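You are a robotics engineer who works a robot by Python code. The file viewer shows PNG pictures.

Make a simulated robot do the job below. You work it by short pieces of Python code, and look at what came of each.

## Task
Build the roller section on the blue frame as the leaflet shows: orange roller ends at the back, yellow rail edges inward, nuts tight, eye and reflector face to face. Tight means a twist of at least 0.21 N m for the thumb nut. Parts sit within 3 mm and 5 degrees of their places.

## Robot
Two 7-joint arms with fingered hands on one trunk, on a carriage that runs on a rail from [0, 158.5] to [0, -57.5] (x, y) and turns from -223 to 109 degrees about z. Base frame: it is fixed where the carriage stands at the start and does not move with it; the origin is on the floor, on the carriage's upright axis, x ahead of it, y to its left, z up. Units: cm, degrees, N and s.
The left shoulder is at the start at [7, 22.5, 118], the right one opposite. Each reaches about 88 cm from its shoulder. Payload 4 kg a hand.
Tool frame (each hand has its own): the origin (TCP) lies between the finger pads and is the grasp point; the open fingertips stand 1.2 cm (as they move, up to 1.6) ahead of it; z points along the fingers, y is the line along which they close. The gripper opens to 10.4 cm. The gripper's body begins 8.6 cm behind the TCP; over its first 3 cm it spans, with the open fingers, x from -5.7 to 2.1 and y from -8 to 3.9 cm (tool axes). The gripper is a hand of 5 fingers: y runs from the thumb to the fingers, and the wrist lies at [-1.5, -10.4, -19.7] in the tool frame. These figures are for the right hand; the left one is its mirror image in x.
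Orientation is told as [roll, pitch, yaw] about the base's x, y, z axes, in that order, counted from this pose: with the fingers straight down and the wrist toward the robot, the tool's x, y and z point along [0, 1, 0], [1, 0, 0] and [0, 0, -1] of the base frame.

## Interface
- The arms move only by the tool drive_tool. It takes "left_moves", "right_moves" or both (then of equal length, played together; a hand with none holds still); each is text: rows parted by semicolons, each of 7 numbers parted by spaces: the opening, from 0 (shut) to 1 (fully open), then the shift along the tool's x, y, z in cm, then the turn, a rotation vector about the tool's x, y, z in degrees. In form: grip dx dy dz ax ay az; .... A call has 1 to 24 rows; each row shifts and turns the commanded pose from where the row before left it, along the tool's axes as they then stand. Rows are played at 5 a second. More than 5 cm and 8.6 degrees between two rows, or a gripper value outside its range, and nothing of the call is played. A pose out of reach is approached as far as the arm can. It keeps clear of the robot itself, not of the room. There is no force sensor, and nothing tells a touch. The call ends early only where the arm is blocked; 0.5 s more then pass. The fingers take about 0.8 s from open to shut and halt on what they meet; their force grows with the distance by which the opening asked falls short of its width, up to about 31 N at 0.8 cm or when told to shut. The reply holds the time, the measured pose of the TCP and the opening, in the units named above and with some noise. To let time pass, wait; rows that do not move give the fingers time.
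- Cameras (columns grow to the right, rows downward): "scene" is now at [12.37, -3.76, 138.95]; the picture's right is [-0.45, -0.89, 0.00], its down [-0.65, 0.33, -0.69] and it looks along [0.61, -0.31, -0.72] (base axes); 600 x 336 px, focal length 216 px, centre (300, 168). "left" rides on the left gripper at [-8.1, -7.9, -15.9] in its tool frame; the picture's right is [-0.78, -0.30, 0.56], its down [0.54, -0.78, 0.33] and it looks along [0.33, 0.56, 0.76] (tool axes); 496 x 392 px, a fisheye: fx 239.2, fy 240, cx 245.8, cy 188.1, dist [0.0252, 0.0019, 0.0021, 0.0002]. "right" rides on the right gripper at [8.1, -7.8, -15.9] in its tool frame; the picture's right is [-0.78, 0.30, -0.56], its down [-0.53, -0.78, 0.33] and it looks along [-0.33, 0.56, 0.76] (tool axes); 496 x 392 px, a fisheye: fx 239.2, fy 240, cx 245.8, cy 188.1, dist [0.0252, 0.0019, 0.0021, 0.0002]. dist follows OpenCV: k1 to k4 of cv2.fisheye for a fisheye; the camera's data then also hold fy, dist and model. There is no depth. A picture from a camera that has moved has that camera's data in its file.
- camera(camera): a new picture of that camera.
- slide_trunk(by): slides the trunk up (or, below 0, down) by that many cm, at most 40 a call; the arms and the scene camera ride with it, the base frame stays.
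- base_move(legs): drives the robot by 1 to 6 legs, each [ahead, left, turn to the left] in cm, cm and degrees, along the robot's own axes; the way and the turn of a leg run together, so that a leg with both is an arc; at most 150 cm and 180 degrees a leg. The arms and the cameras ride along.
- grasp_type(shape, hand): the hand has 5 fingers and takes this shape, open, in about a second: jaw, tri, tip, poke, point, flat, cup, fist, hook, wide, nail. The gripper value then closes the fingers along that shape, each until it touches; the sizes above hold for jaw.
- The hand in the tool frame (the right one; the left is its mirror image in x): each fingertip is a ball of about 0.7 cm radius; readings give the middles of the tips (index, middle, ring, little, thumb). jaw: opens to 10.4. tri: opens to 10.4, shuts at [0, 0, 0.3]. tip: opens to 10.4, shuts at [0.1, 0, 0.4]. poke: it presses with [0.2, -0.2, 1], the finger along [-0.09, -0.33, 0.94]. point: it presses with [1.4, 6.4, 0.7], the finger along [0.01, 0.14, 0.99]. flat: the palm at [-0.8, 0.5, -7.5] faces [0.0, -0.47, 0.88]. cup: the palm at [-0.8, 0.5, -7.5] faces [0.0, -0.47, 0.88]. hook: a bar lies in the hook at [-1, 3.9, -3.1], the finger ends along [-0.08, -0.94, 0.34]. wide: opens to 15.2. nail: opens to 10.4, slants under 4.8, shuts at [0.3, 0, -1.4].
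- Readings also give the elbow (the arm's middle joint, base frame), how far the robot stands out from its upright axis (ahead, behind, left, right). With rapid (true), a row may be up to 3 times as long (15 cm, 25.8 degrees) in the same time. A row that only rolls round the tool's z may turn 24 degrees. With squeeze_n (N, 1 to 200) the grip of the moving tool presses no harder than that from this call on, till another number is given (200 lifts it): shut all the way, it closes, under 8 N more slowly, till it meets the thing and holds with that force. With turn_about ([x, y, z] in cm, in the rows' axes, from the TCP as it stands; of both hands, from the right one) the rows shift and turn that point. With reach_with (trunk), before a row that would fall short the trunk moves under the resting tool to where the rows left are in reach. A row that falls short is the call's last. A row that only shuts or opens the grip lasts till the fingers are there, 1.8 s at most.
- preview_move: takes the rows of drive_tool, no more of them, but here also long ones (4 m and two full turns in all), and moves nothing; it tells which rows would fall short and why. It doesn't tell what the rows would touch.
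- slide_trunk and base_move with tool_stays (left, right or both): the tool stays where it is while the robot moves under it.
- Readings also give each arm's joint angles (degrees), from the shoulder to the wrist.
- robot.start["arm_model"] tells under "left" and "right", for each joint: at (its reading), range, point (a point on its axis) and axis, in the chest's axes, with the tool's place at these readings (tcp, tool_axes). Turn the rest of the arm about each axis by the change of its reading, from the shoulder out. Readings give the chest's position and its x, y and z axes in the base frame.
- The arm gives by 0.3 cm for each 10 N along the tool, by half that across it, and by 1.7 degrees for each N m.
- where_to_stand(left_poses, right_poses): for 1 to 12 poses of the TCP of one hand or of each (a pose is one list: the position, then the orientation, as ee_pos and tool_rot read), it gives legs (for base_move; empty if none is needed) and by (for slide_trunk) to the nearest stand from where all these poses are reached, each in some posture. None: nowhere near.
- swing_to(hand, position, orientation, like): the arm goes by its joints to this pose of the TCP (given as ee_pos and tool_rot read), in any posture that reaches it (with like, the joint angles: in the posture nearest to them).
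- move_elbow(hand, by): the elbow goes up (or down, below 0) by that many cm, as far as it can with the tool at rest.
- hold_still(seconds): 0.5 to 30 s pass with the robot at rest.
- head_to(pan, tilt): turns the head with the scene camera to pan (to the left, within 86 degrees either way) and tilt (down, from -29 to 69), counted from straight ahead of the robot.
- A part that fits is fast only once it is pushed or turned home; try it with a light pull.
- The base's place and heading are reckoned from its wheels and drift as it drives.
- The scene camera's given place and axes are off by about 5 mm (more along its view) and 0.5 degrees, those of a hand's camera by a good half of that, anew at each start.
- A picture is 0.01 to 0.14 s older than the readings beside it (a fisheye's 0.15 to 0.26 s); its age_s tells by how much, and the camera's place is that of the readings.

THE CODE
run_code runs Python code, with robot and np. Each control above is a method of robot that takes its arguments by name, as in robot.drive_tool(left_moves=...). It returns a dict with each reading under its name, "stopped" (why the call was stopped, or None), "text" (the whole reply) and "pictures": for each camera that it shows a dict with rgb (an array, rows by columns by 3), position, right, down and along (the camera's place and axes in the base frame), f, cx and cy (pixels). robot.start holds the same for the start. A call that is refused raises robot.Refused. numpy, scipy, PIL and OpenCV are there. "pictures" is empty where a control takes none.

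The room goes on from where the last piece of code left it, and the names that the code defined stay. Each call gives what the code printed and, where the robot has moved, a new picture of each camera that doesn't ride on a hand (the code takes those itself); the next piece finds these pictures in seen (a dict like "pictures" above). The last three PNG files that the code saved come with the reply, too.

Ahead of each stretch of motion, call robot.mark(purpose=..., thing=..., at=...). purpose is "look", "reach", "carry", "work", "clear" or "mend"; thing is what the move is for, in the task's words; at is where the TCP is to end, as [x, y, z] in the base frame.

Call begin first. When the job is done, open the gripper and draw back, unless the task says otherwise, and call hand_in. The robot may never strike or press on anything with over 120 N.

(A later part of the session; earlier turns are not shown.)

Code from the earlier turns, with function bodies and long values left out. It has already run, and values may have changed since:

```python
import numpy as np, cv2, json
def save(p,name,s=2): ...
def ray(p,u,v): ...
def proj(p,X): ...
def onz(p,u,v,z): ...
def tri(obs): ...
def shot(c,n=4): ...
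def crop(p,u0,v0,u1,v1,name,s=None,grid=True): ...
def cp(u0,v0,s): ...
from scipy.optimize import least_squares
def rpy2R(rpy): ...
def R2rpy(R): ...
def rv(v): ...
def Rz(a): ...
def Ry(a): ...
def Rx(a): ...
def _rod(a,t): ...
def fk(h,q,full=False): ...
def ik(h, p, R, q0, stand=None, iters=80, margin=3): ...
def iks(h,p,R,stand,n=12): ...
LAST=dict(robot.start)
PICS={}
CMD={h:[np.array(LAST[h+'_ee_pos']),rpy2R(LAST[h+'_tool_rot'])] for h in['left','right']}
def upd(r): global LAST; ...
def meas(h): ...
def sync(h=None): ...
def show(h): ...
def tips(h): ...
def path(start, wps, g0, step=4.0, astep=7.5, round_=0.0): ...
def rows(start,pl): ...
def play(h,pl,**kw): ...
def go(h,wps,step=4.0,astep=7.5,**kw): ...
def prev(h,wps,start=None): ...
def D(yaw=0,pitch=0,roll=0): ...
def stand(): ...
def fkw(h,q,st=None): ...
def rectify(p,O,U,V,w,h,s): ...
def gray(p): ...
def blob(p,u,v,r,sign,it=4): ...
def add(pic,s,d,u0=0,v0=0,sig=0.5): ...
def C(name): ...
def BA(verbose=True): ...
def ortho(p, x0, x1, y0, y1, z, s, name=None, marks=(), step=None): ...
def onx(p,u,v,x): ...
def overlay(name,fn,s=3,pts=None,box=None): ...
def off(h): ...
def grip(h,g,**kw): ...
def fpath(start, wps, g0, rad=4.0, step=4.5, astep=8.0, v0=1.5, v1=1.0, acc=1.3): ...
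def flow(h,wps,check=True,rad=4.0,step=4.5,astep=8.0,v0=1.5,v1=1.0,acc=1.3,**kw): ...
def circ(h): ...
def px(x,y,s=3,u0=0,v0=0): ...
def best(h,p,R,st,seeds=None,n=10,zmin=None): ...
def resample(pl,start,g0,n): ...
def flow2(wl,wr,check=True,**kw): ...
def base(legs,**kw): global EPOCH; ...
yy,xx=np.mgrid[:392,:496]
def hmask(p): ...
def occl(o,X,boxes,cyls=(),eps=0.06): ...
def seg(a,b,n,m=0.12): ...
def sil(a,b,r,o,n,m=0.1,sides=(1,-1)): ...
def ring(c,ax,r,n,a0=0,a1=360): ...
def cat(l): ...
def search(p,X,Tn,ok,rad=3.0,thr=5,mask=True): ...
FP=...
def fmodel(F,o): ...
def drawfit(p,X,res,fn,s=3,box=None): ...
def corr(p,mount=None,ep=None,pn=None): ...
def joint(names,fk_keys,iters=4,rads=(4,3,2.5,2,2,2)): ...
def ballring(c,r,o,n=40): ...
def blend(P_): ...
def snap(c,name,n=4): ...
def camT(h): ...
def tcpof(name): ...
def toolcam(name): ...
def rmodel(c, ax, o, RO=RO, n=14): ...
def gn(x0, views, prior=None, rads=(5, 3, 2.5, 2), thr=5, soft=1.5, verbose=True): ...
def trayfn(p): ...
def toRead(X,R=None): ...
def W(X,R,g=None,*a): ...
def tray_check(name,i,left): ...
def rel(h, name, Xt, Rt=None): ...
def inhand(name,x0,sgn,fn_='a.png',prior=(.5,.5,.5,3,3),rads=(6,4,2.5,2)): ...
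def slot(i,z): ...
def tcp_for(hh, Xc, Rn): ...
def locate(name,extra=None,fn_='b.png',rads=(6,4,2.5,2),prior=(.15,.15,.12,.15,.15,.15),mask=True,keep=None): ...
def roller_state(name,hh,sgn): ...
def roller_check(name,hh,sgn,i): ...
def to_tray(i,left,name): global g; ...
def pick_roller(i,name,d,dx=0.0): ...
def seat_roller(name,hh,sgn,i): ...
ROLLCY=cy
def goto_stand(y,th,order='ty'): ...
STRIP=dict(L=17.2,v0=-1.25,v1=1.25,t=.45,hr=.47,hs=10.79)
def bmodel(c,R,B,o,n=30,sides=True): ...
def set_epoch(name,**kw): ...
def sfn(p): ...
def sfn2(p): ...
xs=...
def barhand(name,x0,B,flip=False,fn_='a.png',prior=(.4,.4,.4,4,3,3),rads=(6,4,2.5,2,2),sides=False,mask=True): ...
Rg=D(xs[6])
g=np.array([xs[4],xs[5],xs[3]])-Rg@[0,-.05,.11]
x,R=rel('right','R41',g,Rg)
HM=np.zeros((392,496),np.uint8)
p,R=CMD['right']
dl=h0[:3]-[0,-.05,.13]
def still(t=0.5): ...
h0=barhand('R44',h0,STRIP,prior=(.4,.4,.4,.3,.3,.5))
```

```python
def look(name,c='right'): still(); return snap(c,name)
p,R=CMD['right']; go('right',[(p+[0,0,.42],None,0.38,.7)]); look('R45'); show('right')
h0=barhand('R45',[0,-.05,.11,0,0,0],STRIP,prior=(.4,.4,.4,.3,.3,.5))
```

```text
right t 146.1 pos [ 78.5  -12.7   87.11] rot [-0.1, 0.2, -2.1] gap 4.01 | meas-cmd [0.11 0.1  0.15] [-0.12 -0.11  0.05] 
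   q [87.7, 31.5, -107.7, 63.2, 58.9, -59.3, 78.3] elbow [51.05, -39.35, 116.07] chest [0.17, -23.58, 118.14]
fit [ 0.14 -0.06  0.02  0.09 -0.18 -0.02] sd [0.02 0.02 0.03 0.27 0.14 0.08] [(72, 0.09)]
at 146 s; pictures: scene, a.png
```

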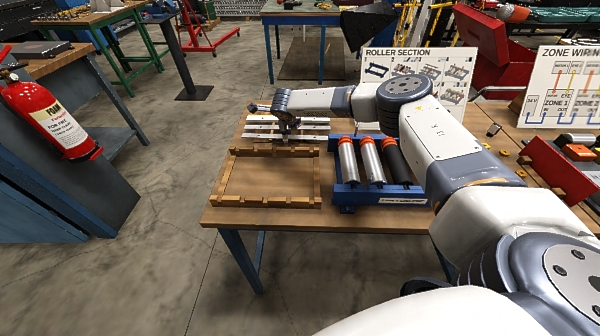

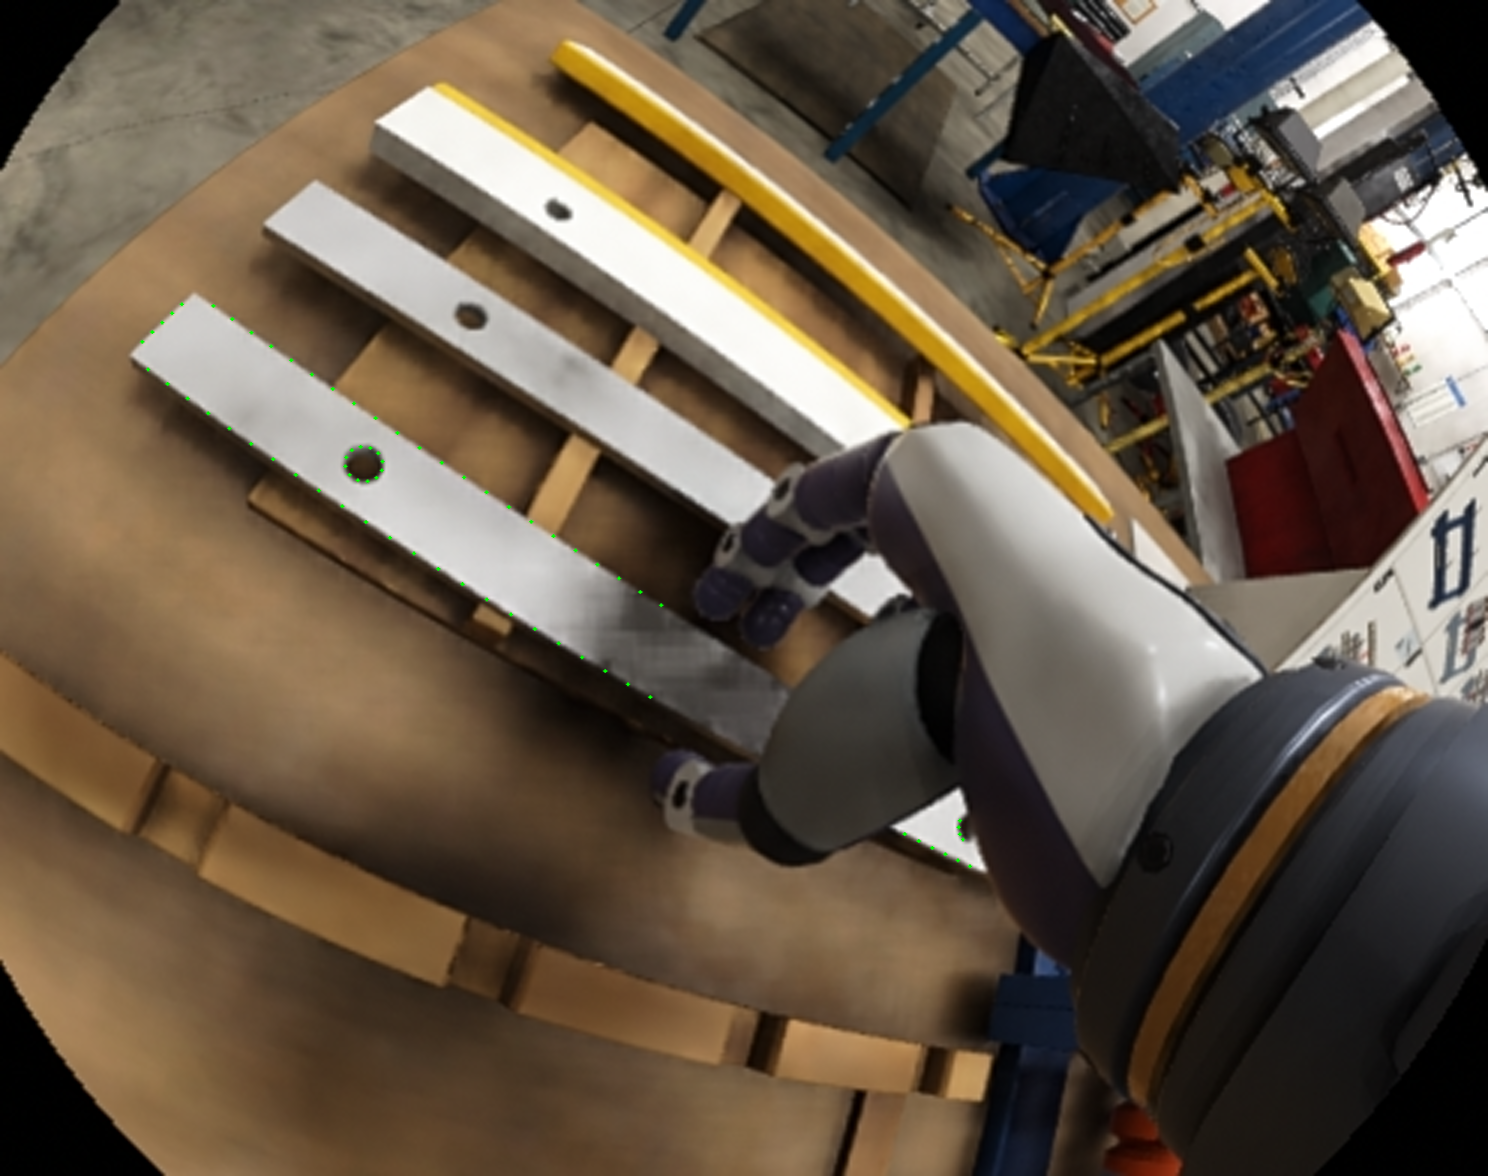

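```python
grip('right',0,squeeze_n=14); look('R46'); show('right'); print(LAST['right_fingertips'])
h0=barhand('R46',h0,STRIP,fn_='b.png')
assert abs(h0[3])<8 and 1.3<LAST['right_finger_gap']<2.7
robot.mark(purpose='carry',thing='first keeper strip',at=[72.4,-47.9,95])
p=CMD['right'][0]
go('right',[(p+[0,0,1.6],None,0,.8),(p+[0,0,6],None,0,2.2)]); look('R47'); show('right'); print(LAST['right_fingertips'])
h1=barhand('R47',h0,STRIP)
```

```text
right t 148.3 pos [ 78.45 -12.6   87.21] rot [-0.1, 0.2, -2.1] gap 1.98 | meas-cmd [0.06 0.2  0.25] [-0.12 -0.11  0.05] 
   q [87.7, 31.5, -107.8, 63.2, 58.9, -59.2, 78.3] elbow [51.05, -39.35, 116.07] chest [0.19, -23.58, 118.14]
[[0.85, 1.58, 0.4], [-0.9, 1.48, 0.31], [-2.5, -0.66, -6.36], [-3.57, -0.67, -6.86], [-0.01, -1.82, 0.32]]
fit [ 0.11 -0.07 -0.09 -0.76 -0.16  0.88] sd [0.02 0.02 0.03 0.64 0.17 0.09] [(73, 0.06)]
right t 150.2 pos [ 78.33 -12.7   93.1 ] rot [-0.1, 0.2, -2.1] gap 1.98 | meas-cmd [-0.06  0.1   0.14] [-0.12 -0.11  0.05] 
   q [93.0, 33.2, -105.8, 66.4, 61.8, -64.6, 75.3] elbow [51.3, -40.42, 119.22] chest [0.11, -23.55, 118.2]
[[0.87, 1.44, 0.38], [-0.9, 1.48, 0.31], [-2.46, -0.5, -6.65], [-3.74, -0.53, -7.1], [-0.01, -1.82, 0.32]]
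fit [ 0.1  -0.06 -0.1  -1.92 -0.15  0.93] sd [0.02 0.02 0.03 0.73 0.17 0.09] [(69, 0.12)]
at 150 s; pictures: scene, b.png, a.png
```

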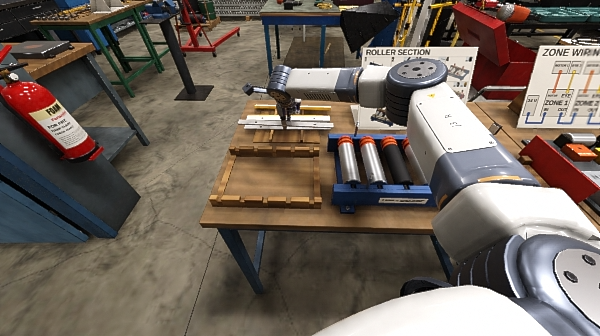

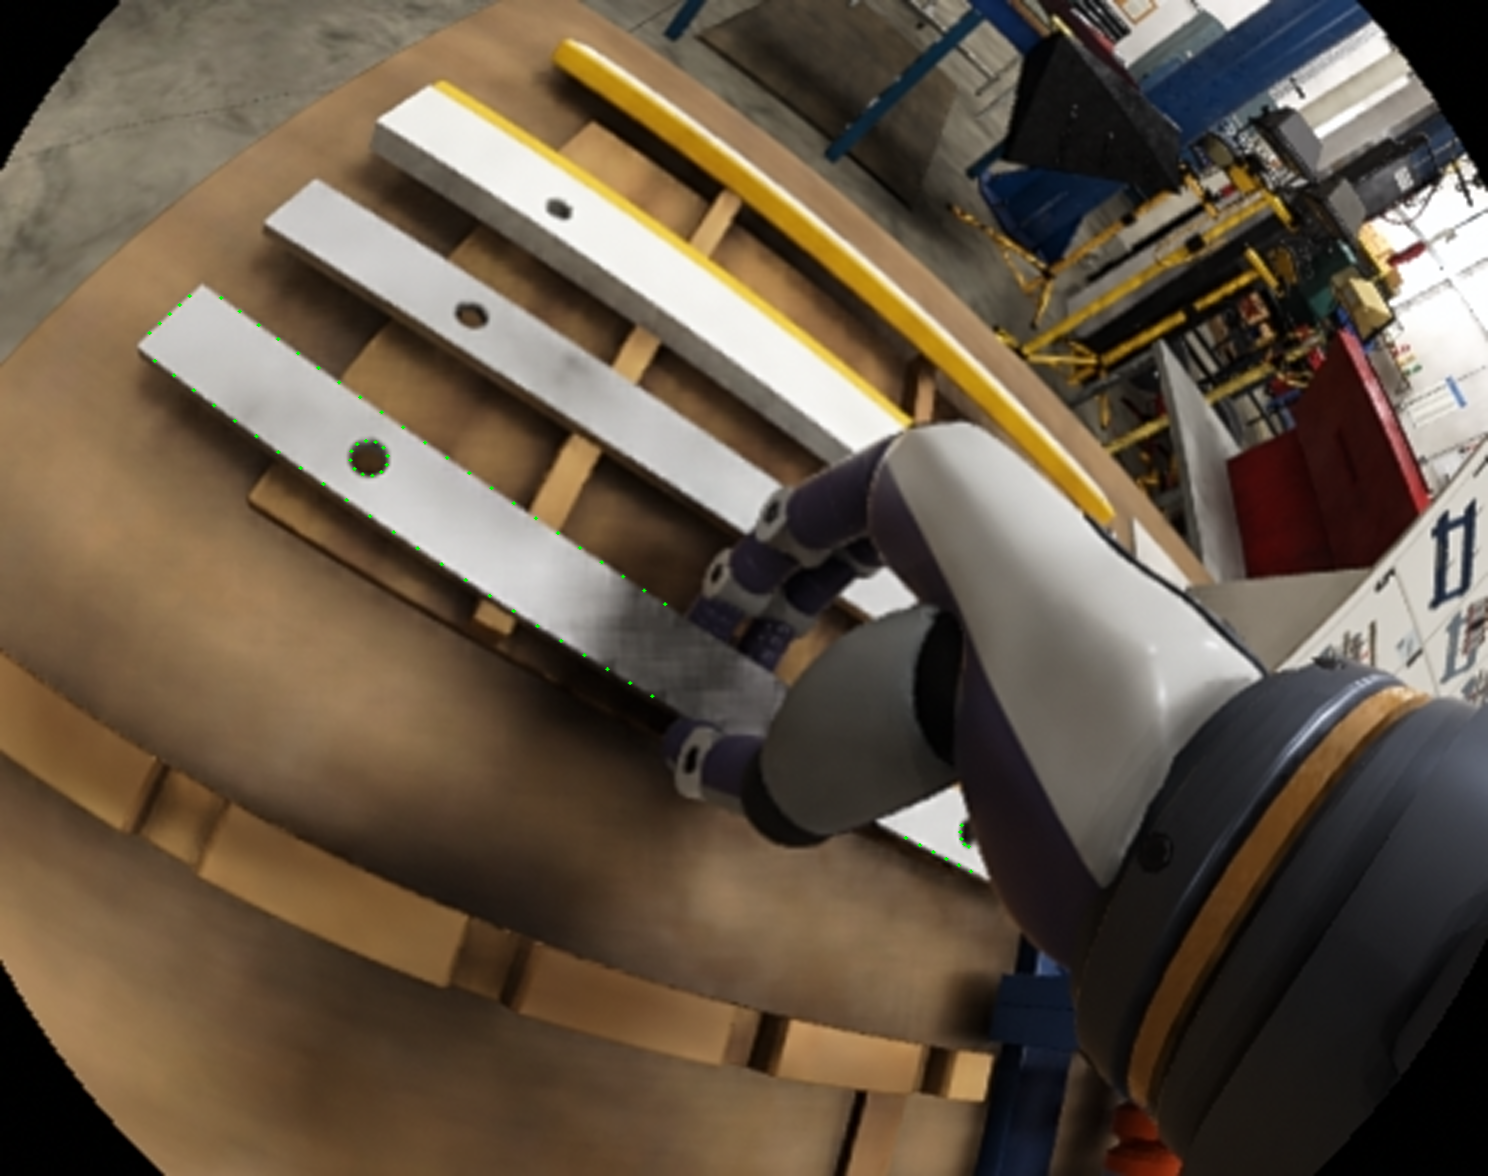

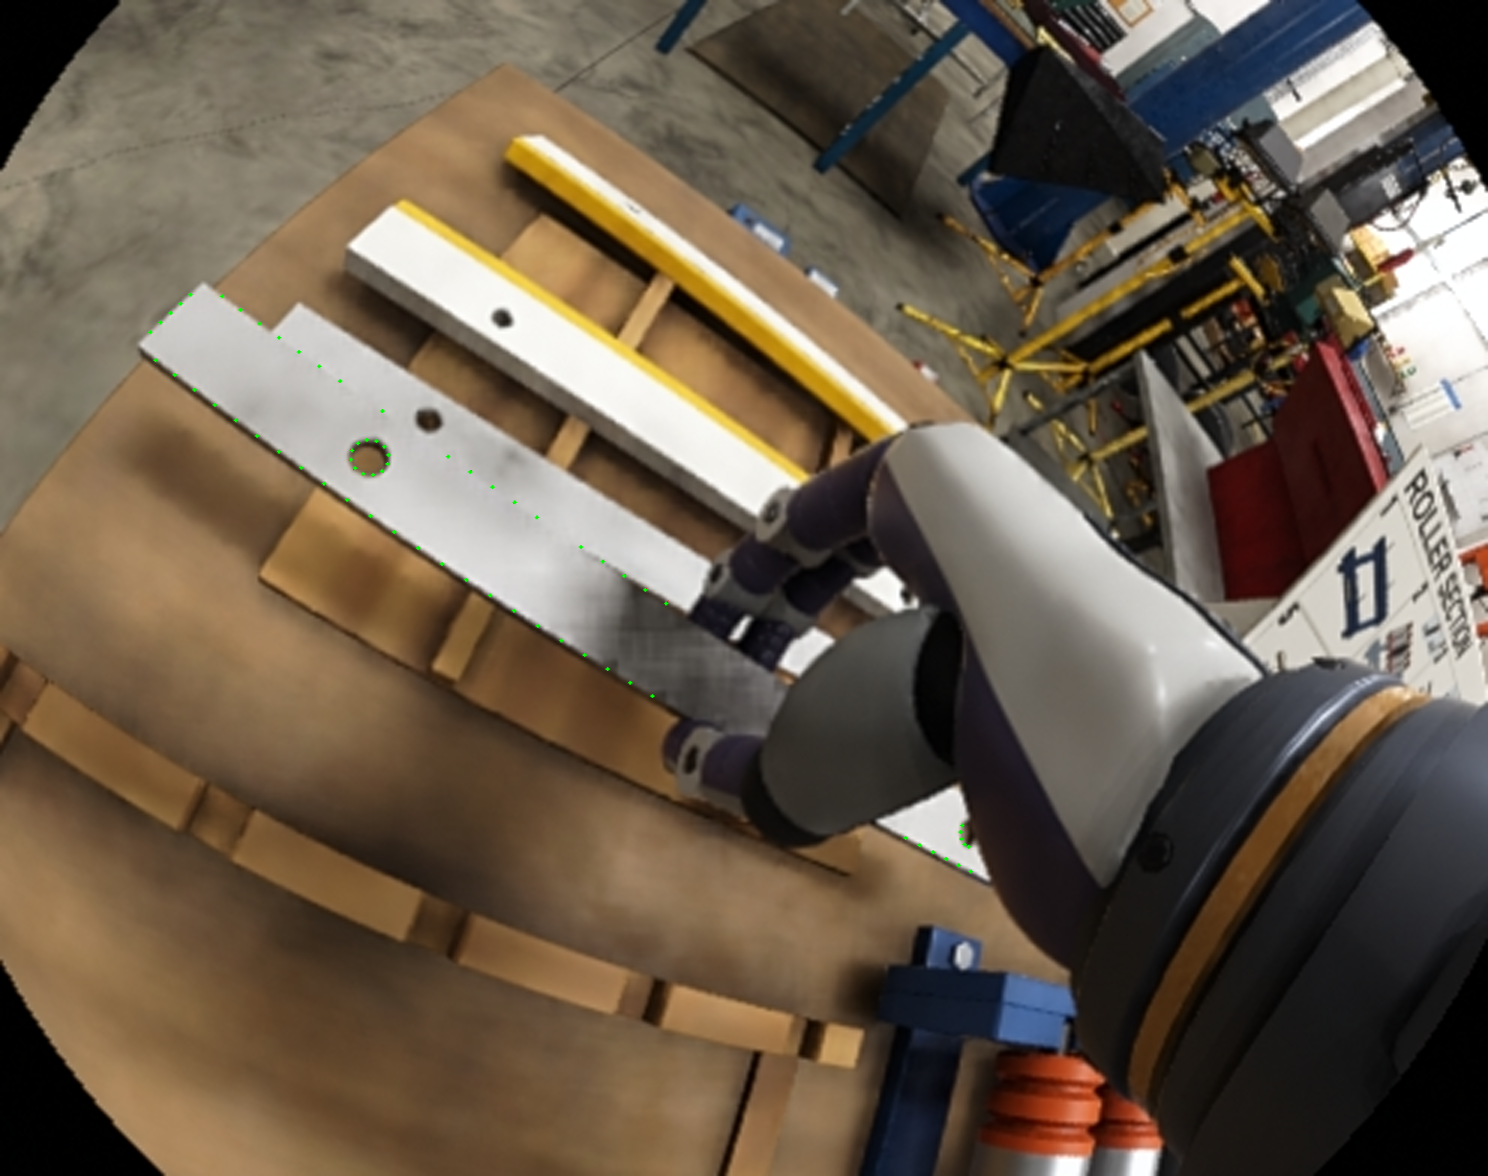

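```python
FP['sz']=98.2
def stud(side,lr,z=0): return np.array([FP['xc']+side*FP['sx'],FP['yc']+lr*FP['sy'],z])
def bar_tcp(hh,Xc,Rn,rollw=.5):
    R=Rn@rv(hh[3:]*[rollw,1,1]).T; return np.array(Xc)-R@hh[:3],R
OCCB=[]; OCCC=list(ROLLCY)
def bar_check(name,hh,B,side,sides=False):
    hh=barhand(name,hh,B,prior=(.2,.2,.2,1.5,1,1),sides=sides,rads=(4,3,2,2))
    def st():
        t,R=tcpof(name); return t+R@hh[:3],R@rv(hh[3:])
    c,Rb=st(); cs=np.array([c+Rb@[u,v,w] for u in(-B['L'],B['L']) for v in(B['v0'],B['v1']) for w in(0,B['t'])])
    locate(name,(OCCB+[(cs.min(0)-.15,cs.max(0)+.15)],OCCC),rads=(5,3,2,2)); c,Rb=st()
    e=[c+Rb@[lr*B['hs'],0,B['t']]-stud(side,lr,FP['sz']) for lr in(1,-1)]
    print('left hole-stud',e[0].round(2),'right hole-stud',e[1].round(2)); return hh,e
x,R=bar_tcp(h1,stud(1,0,99.7),D(0)); p=CMD['right'][0]
flow('right',[([p[0]-1,p[1]-1,102],None,0,3.5),W([x[0],x[1],102],R,0,1.5),W(x,R,0)]); look('R48'); show('right')
h2,e=bar_check('R48',h1,STRIP,1)
```

```text
right t 153.7 pos [ 72.4  -47.99  99.7 ] rot [0.1, 0.9, 0.9] gap 0.11 | meas-cmd [-0.01 -0.02  0.1 ] [-0.06 -0.06 -0.  ] 
   q [104.7, 88.5, -102.6, 98.2, 67.0, -64.0, 43.2] elbow [36.07, -67.96, 118.31] chest [0.1, -23.57, 118.18]
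fit [-0.04 -0.35 -0.34 -3.28  0.11  1.55] sd [0.04 0.04 0.08 1.31 0.55 0.23] [(30, 0.43)]
fit [-0.08  0.02  0.01  0.05 -0.04 -0.  ] sd [0.03 0.04 0.04 0.1  0.14 0.04] [(30, 0.1)]
left hole-stud [-0.19 -0.09  1.43] right hole-stud [-0.44 -0.09  1.3 ]
at 154 s; pictures: scene, a.png, b.png
```

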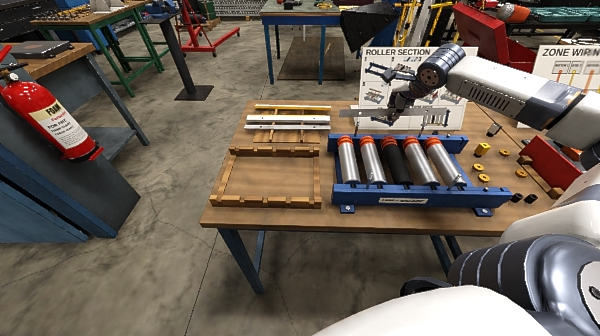

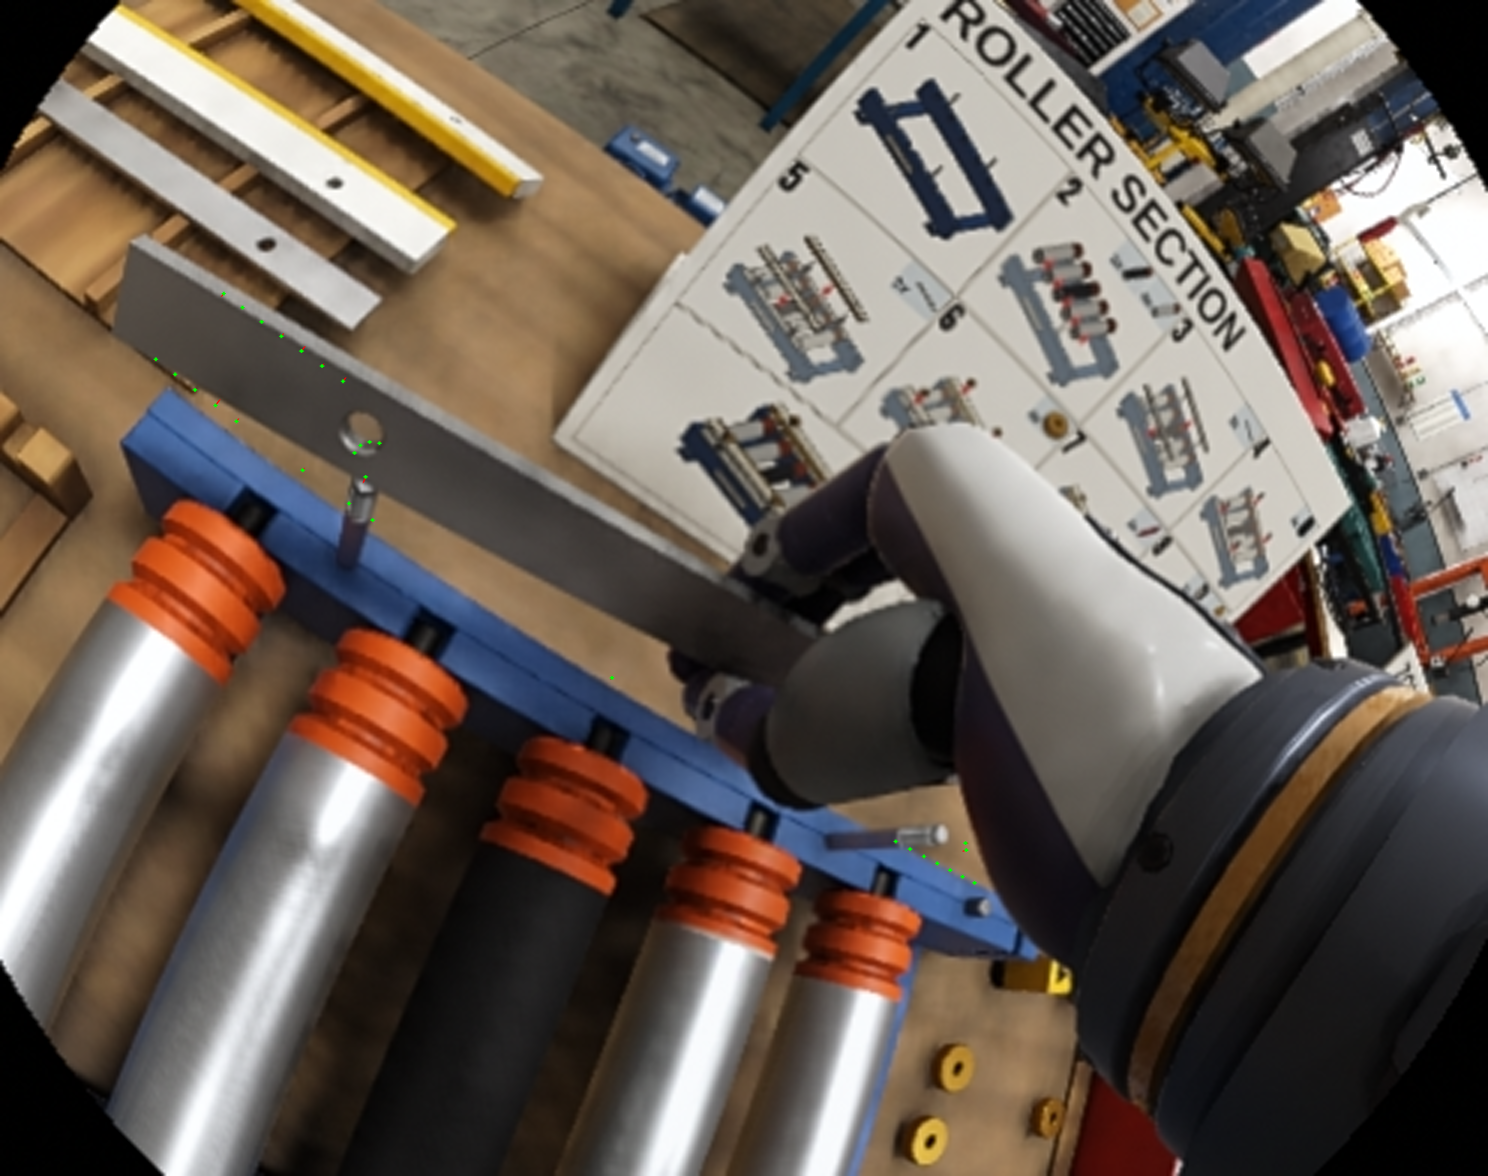

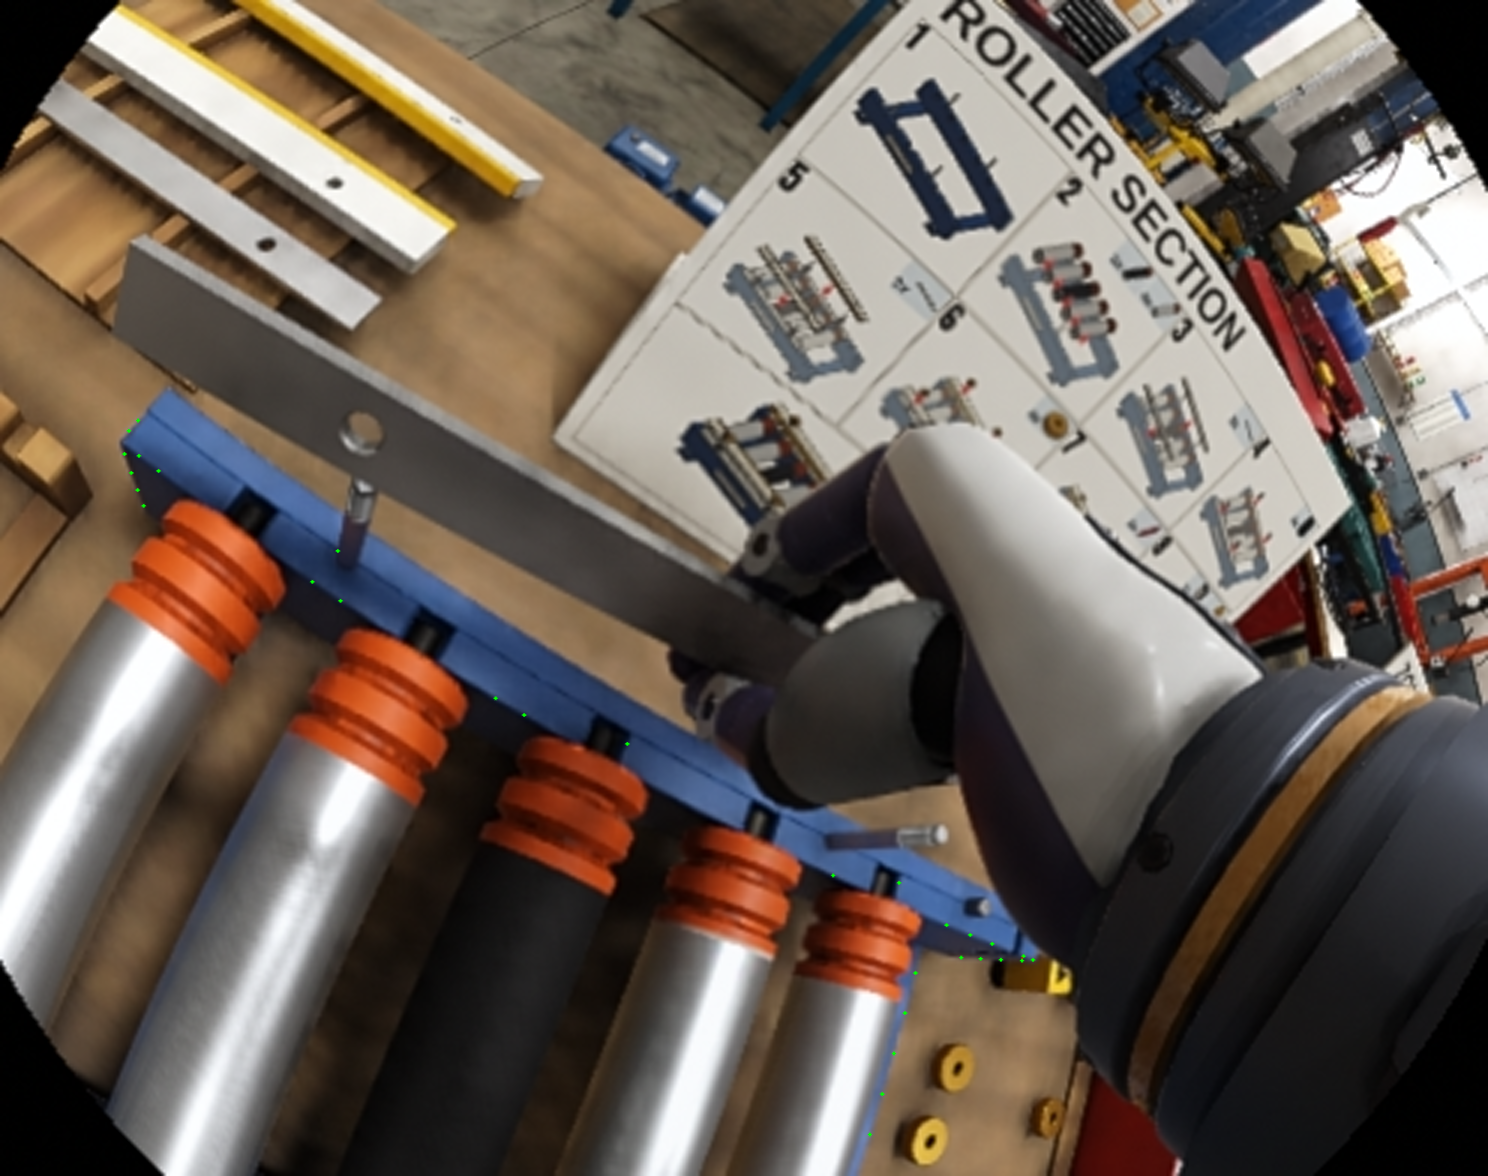

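```python
print(LAST['right_fingertips'])
tc=toolcam('R48')
def fn(x): return bmodel(x[:3],Rz(x[5])@Ry(x[4])@Rx(x[3]),{**STRIP,'t':x[6],'v0':-x[7],'v1':x[7]},tc['position'],n=50)
obs=[([17.45,1.23,0],(131,246)),([17.45,-1.23,0],(114,332)),([10.79,0,0],(361,434))]
def res(x):
    R=Rz(x[5])@Ry(x[4])@Rx(x[3]); return np.r_[np.concatenate([proj(tc,x[:3]+R@a)-px(*b) for a,b in obs]),x[4]/2,x[5]/1,(x[0]-.1)/.1]
s=least_squares(res,[0,0,-.5,-60,0,0]); print(s.x.round(2),s.fun.round(1))
hx,out=gn(np.r_[s.x,.45,1.23],[(tc,fn)],prior=[.5,.5,.5,10,3,3,.2,.03],rads=(4,3,2,2,1.5,1.5),thr=4)
drawfit(*out[0],'a.png',6,(30,70,280,250))
p=dict(tc); p['rgb']=np.clip((p['rgb']/255.)**.6*255,0,255).astype(np.uint8); crop(p,200,160,310,260,'b.png',10)
```

```text
[[0.93, 0.43, 0.35], [-0.85, 0.3, 0.16], [-2.49, -0.4, -6.6], [-3.74, -0.53, -7.1], [0.08, -0.34, -0.01]]
[  0.12  -0.52  -2.89 -70.61  -1.98  -2.06] [-0.2 -1.8  1.3  0.9 -0.9  1.1 -1.  -2.1  0.2]
fit [  0.19   0.31  -2.11 -68.57   0.78  -5.13   0.51   1.2 ] sd [0.04 0.13 0.23 1.47 0.66 0.4  0.03 0.02] [(80, 0.13)]
at 154 s; pictures: a.png, b.png
```

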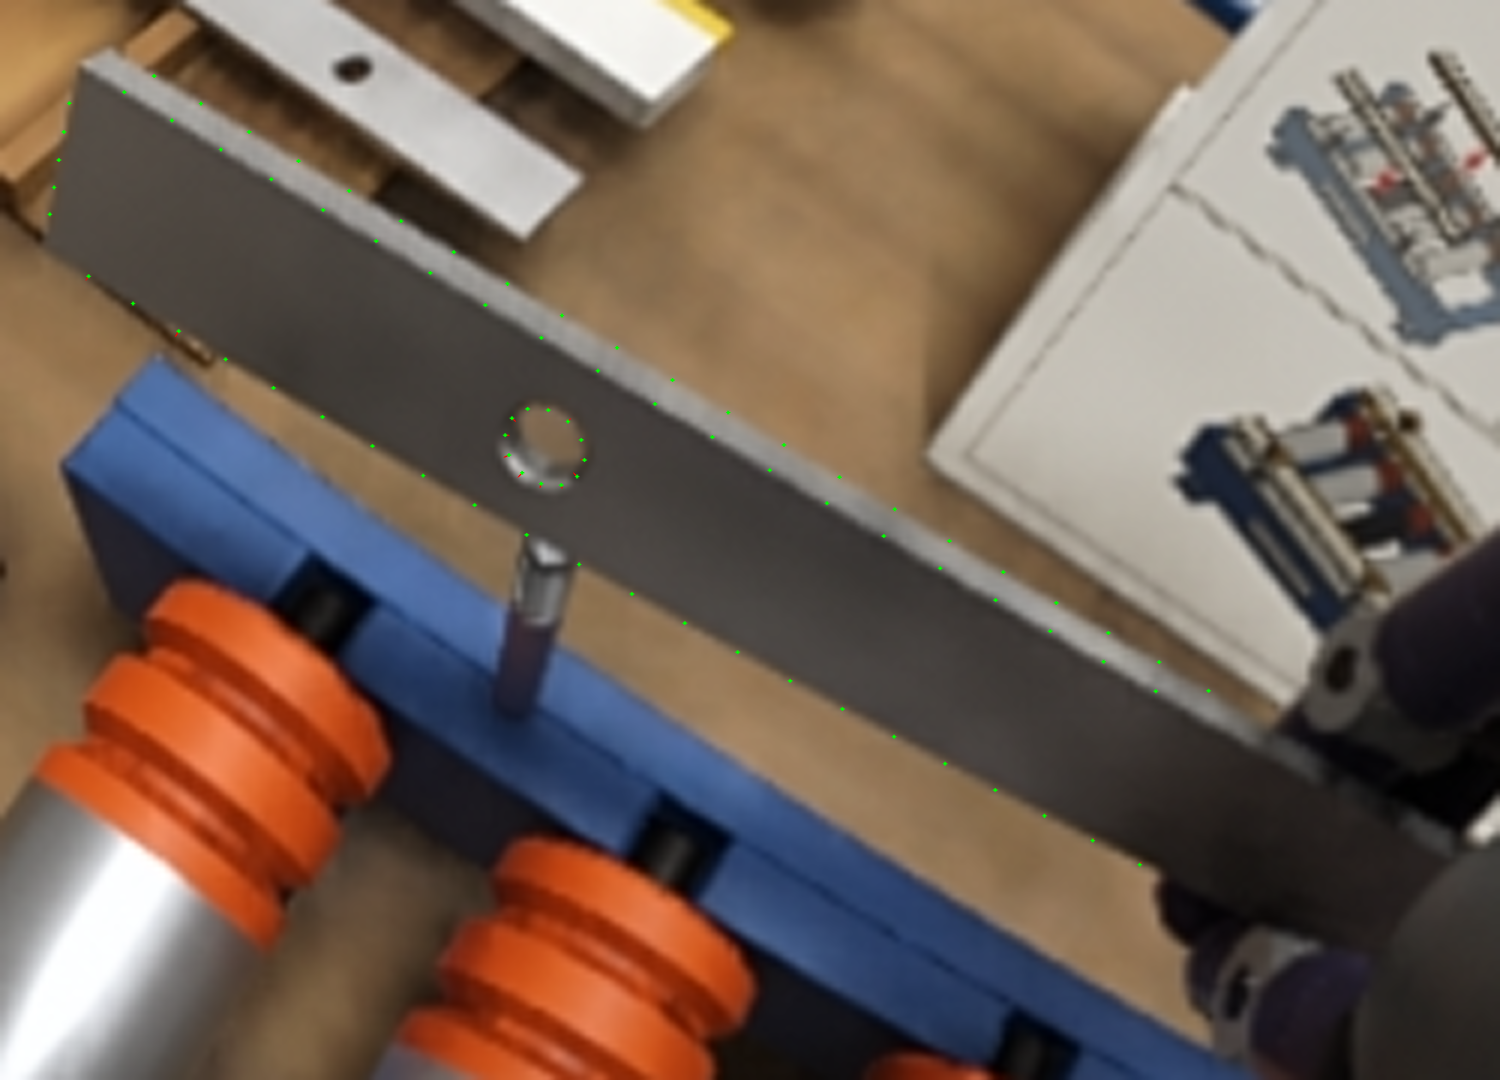

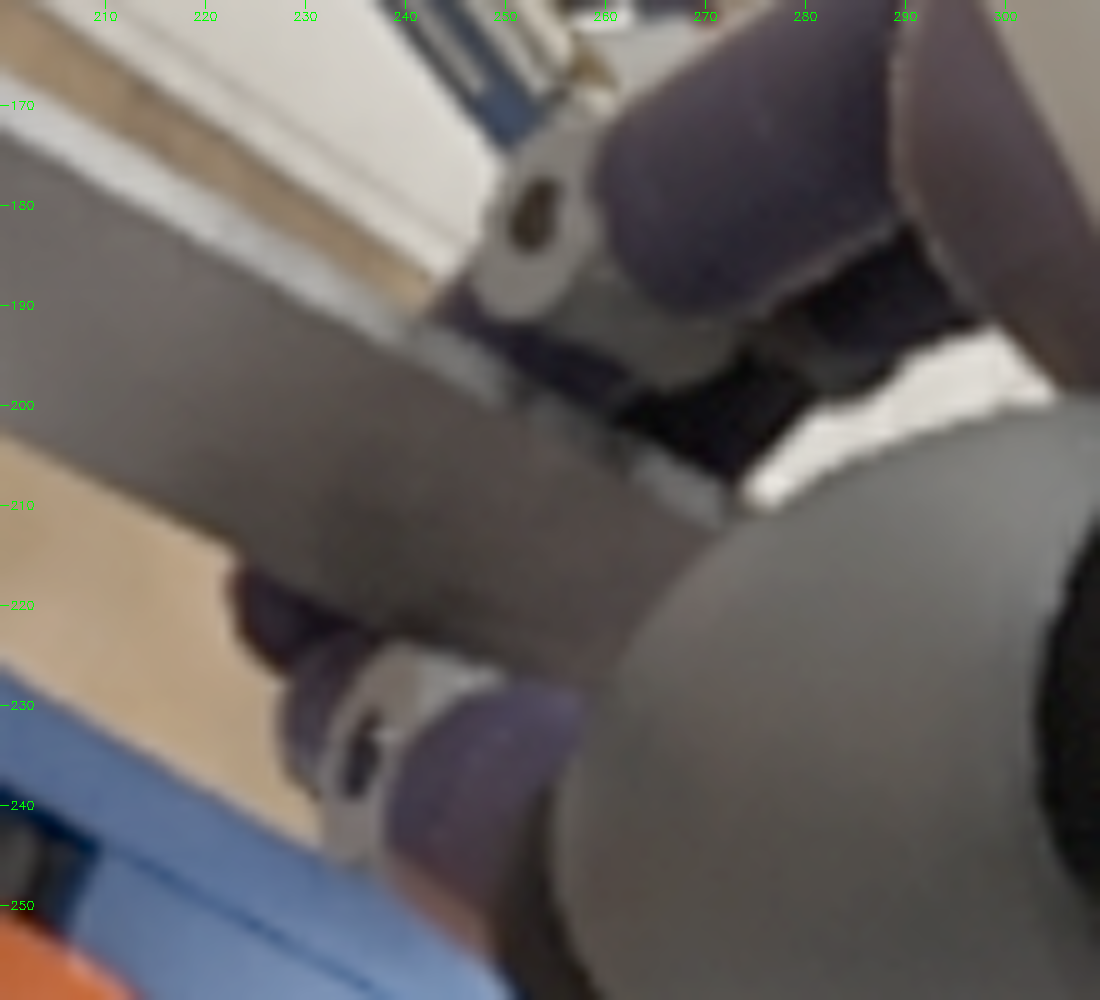

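```python
STRIP.update(t=.5,v0=-1.22,v1=1.22)
print('board corner',tri([(C('R41'),*px(263,549)),(C('R47'),*px(260,577)),(C('R44'),*px(252,495)),(C('R39'),*px(168,268))]))
robot.mark(purpose='mend',thing='first keeper strip, back onto its ribs',at=[78.6,-12.5,87])
p=CMD['right'][0]
flow('right',[(p+[0,.5,1.2],None,0,1),W([78,-13.5,100.5],D(-3),0,4),W([78.5,-12.6,95],D(-3),0,2),W([78.5,-12.6,89],D(-3),0)],step=2.6,v0=.4,v1=.4,acc=.45); look('R49'); show('right')
tc=toolcam('R49')
hx,out=gn(hx,[(tc,fn)],prior=[.5,.5,.5,10,3,3,.01,.01],rads=(6,4,3,2,1.5,1.5),thr=4); drawfit(*out[0],'a.png')
```

```text
board corner (array([77.38985633,  0.75868829, 84.58172397]), [[0.3, 2.0], [-0.8, -1.6], [-1.2, 1.0], [0.8, -0.5]])
right t 159.3 pos [ 78.41 -12.58  89.  ] rot [0.0, -0.4, -2.8] gap 0.1 | meas-cmd [-0.06  0.03  0.  ] [-0.02 -0.4   0.23] 
   q [90.5, 31.6, -109.2, 64.6, 60.2, -60.6, 79.3] elbow [51.09, -39.78, 117.68] chest [0.1, -23.56, 118.16]
fit [  0.18   0.38  -2.03 -68.51   1.64  -5.29   0.52   1.2 ] sd [0.04 0.11 0.19 0.78 0.58 0.35 0.01 0.01] [(80, 0.09)]
at 159 s; pictures: scene, a.png
```

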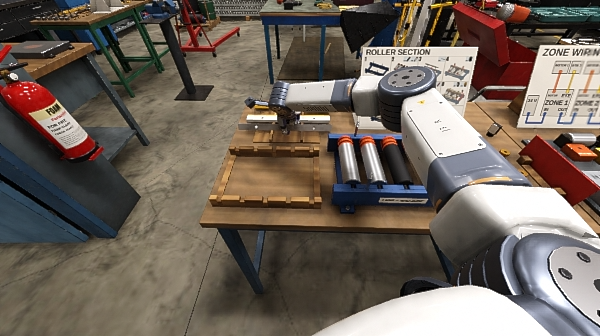

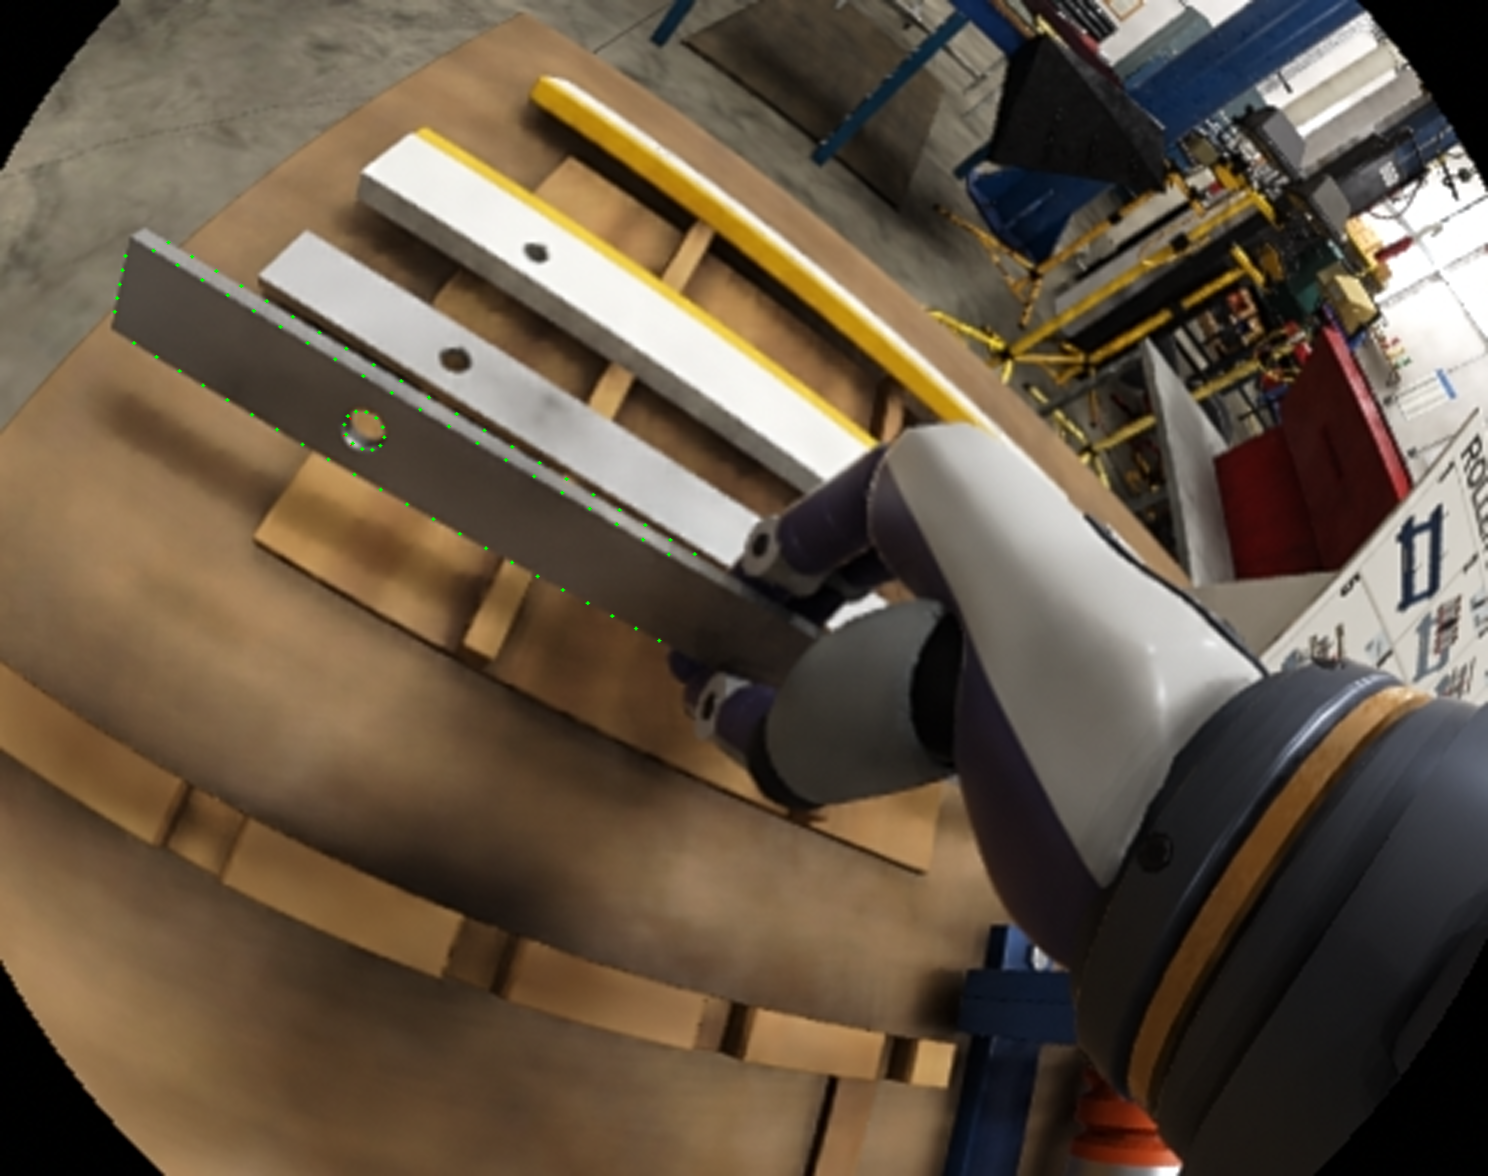

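```python
print('board corner',tri([(C('R49'),*px(254,539)),(C('R47'),*px(260,577)),(C('R44'),*px(252,495)),(C('R40'),*px(541,489))]))
p,R=CMD['right']
go('right',[(p+[0,0,-2.25],None,0,.6)]); show('right')
p,R=CMD['right']
play('right',[(p,R,g_) for g_ in np.linspace(.04,.38,11)]); look('R50'); show('right'); overlay('R50','a.png',pts={})
```

```text
board corner (array([77.27836256,  0.55118489, 84.83092907]), [[0.4, -0.2], [0.3, -0.4], [0.1, 2.1], [-0.0, -0.7]])
right t 160.5 pos [ 78.73 -12.6   86.88] rot [0.0, -0.4, -2.8] gap 0.1 | meas-cmd [0.26 0.01 0.13] [-0.02 -0.4   0.23] 
   q [88.1, 30.9, -109.2, 62.7, 59.0, -58.8, 79.8] elbow [51.26, -38.62, 116.3] chest [0.12, -23.56, 118.16]
right t 164.3 pos [ 78.59 -12.61  87.  ] rot [0.0, -0.4, -2.7] gap 3.98 | meas-cmd [0.12 0.   0.25] [-0.02 -0.4   0.33] 
   q [88.1, 30.9, -109.1, 62.8, 58.9, -58.9, 79.9] elbow [51.26, -38.62, 116.3] chest [0.07, -23.56, 118.16]
at 164 s; pictures: scene, a.png
```

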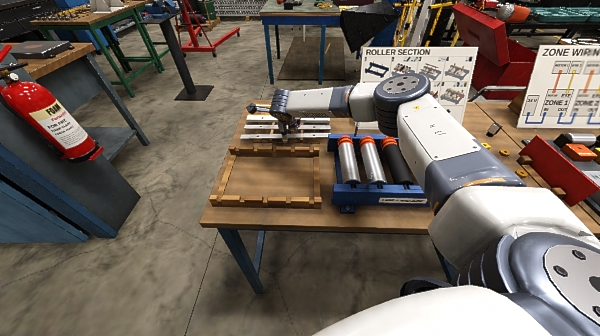

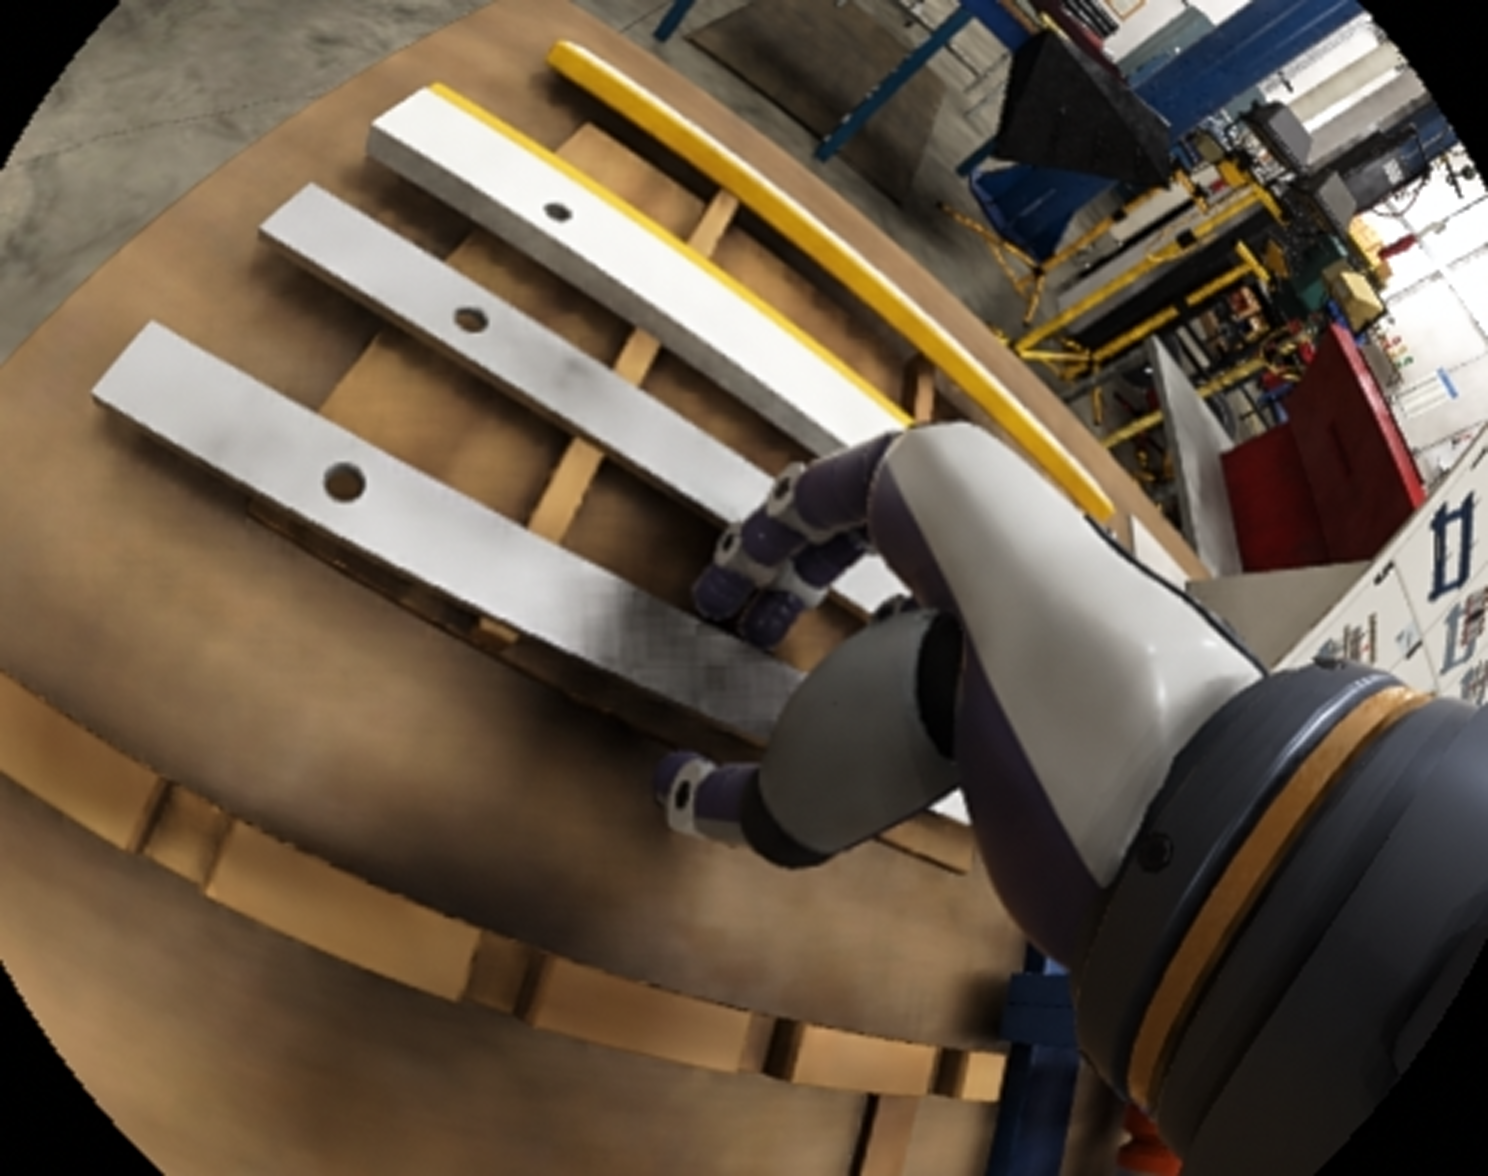

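```python
h0=barhand('R50',[.1,.2,-.1,0,0,-6],STRIP,prior=(.4,.4,.3,.3,.3,2),rads=(8,5,3,2,2),fn_='b.png')
p,R=CMD['right']; Rn_=R@Rz(h0[5]); dl=h0[:3]-Rz(h0[5])@[.1,.0,.15]
go('right',[(p+R@dl,Rn_,0.38,.7)]); look('R51'); show('right')
h0=barhand('R51',[.1,0,.15,0,0,0],STRIP,prior=(.4,.4,.4,.3,.3,.5)); print(LAST['right_fingertips'])
```

```text
fit [ 0.25  0.2  -0.18 -0.01 -0.04 -5.6 ] sd [0.02 0.04 0.09 0.28 0.25 0.12] [(64, 0.08)]
right t 165.4 pos [ 78.67 -12.45  87.28] rot [-0.1, -0.4, 2.5] gap 4.06 | meas-cmd [-0.02  0.02  0.2 ] [-0.08 -0.4  -0.07] 
   q [88.3, 32.2, -108.6, 63.6, 59.6, -55.9, 74.5] elbow [51.23, -39.9, 116.32] chest [-0.01, -23.58, 118.19]
fit [ 0.14  0.03  0.1   0.07 -0.21 -0.29] sd [0.02 0.01 0.02 0.27 0.14 0.08] [(72, 0.07)]
[[0.87, 2.66, 0.39], [-0.97, 2.75, 0.44], [-2.56, -0.66, -5.51], [-3.54, -0.84, -6.24], [-0.03, -2.85, 0.29]]
at 165 s; pictures: scene, b.png, a.png
```

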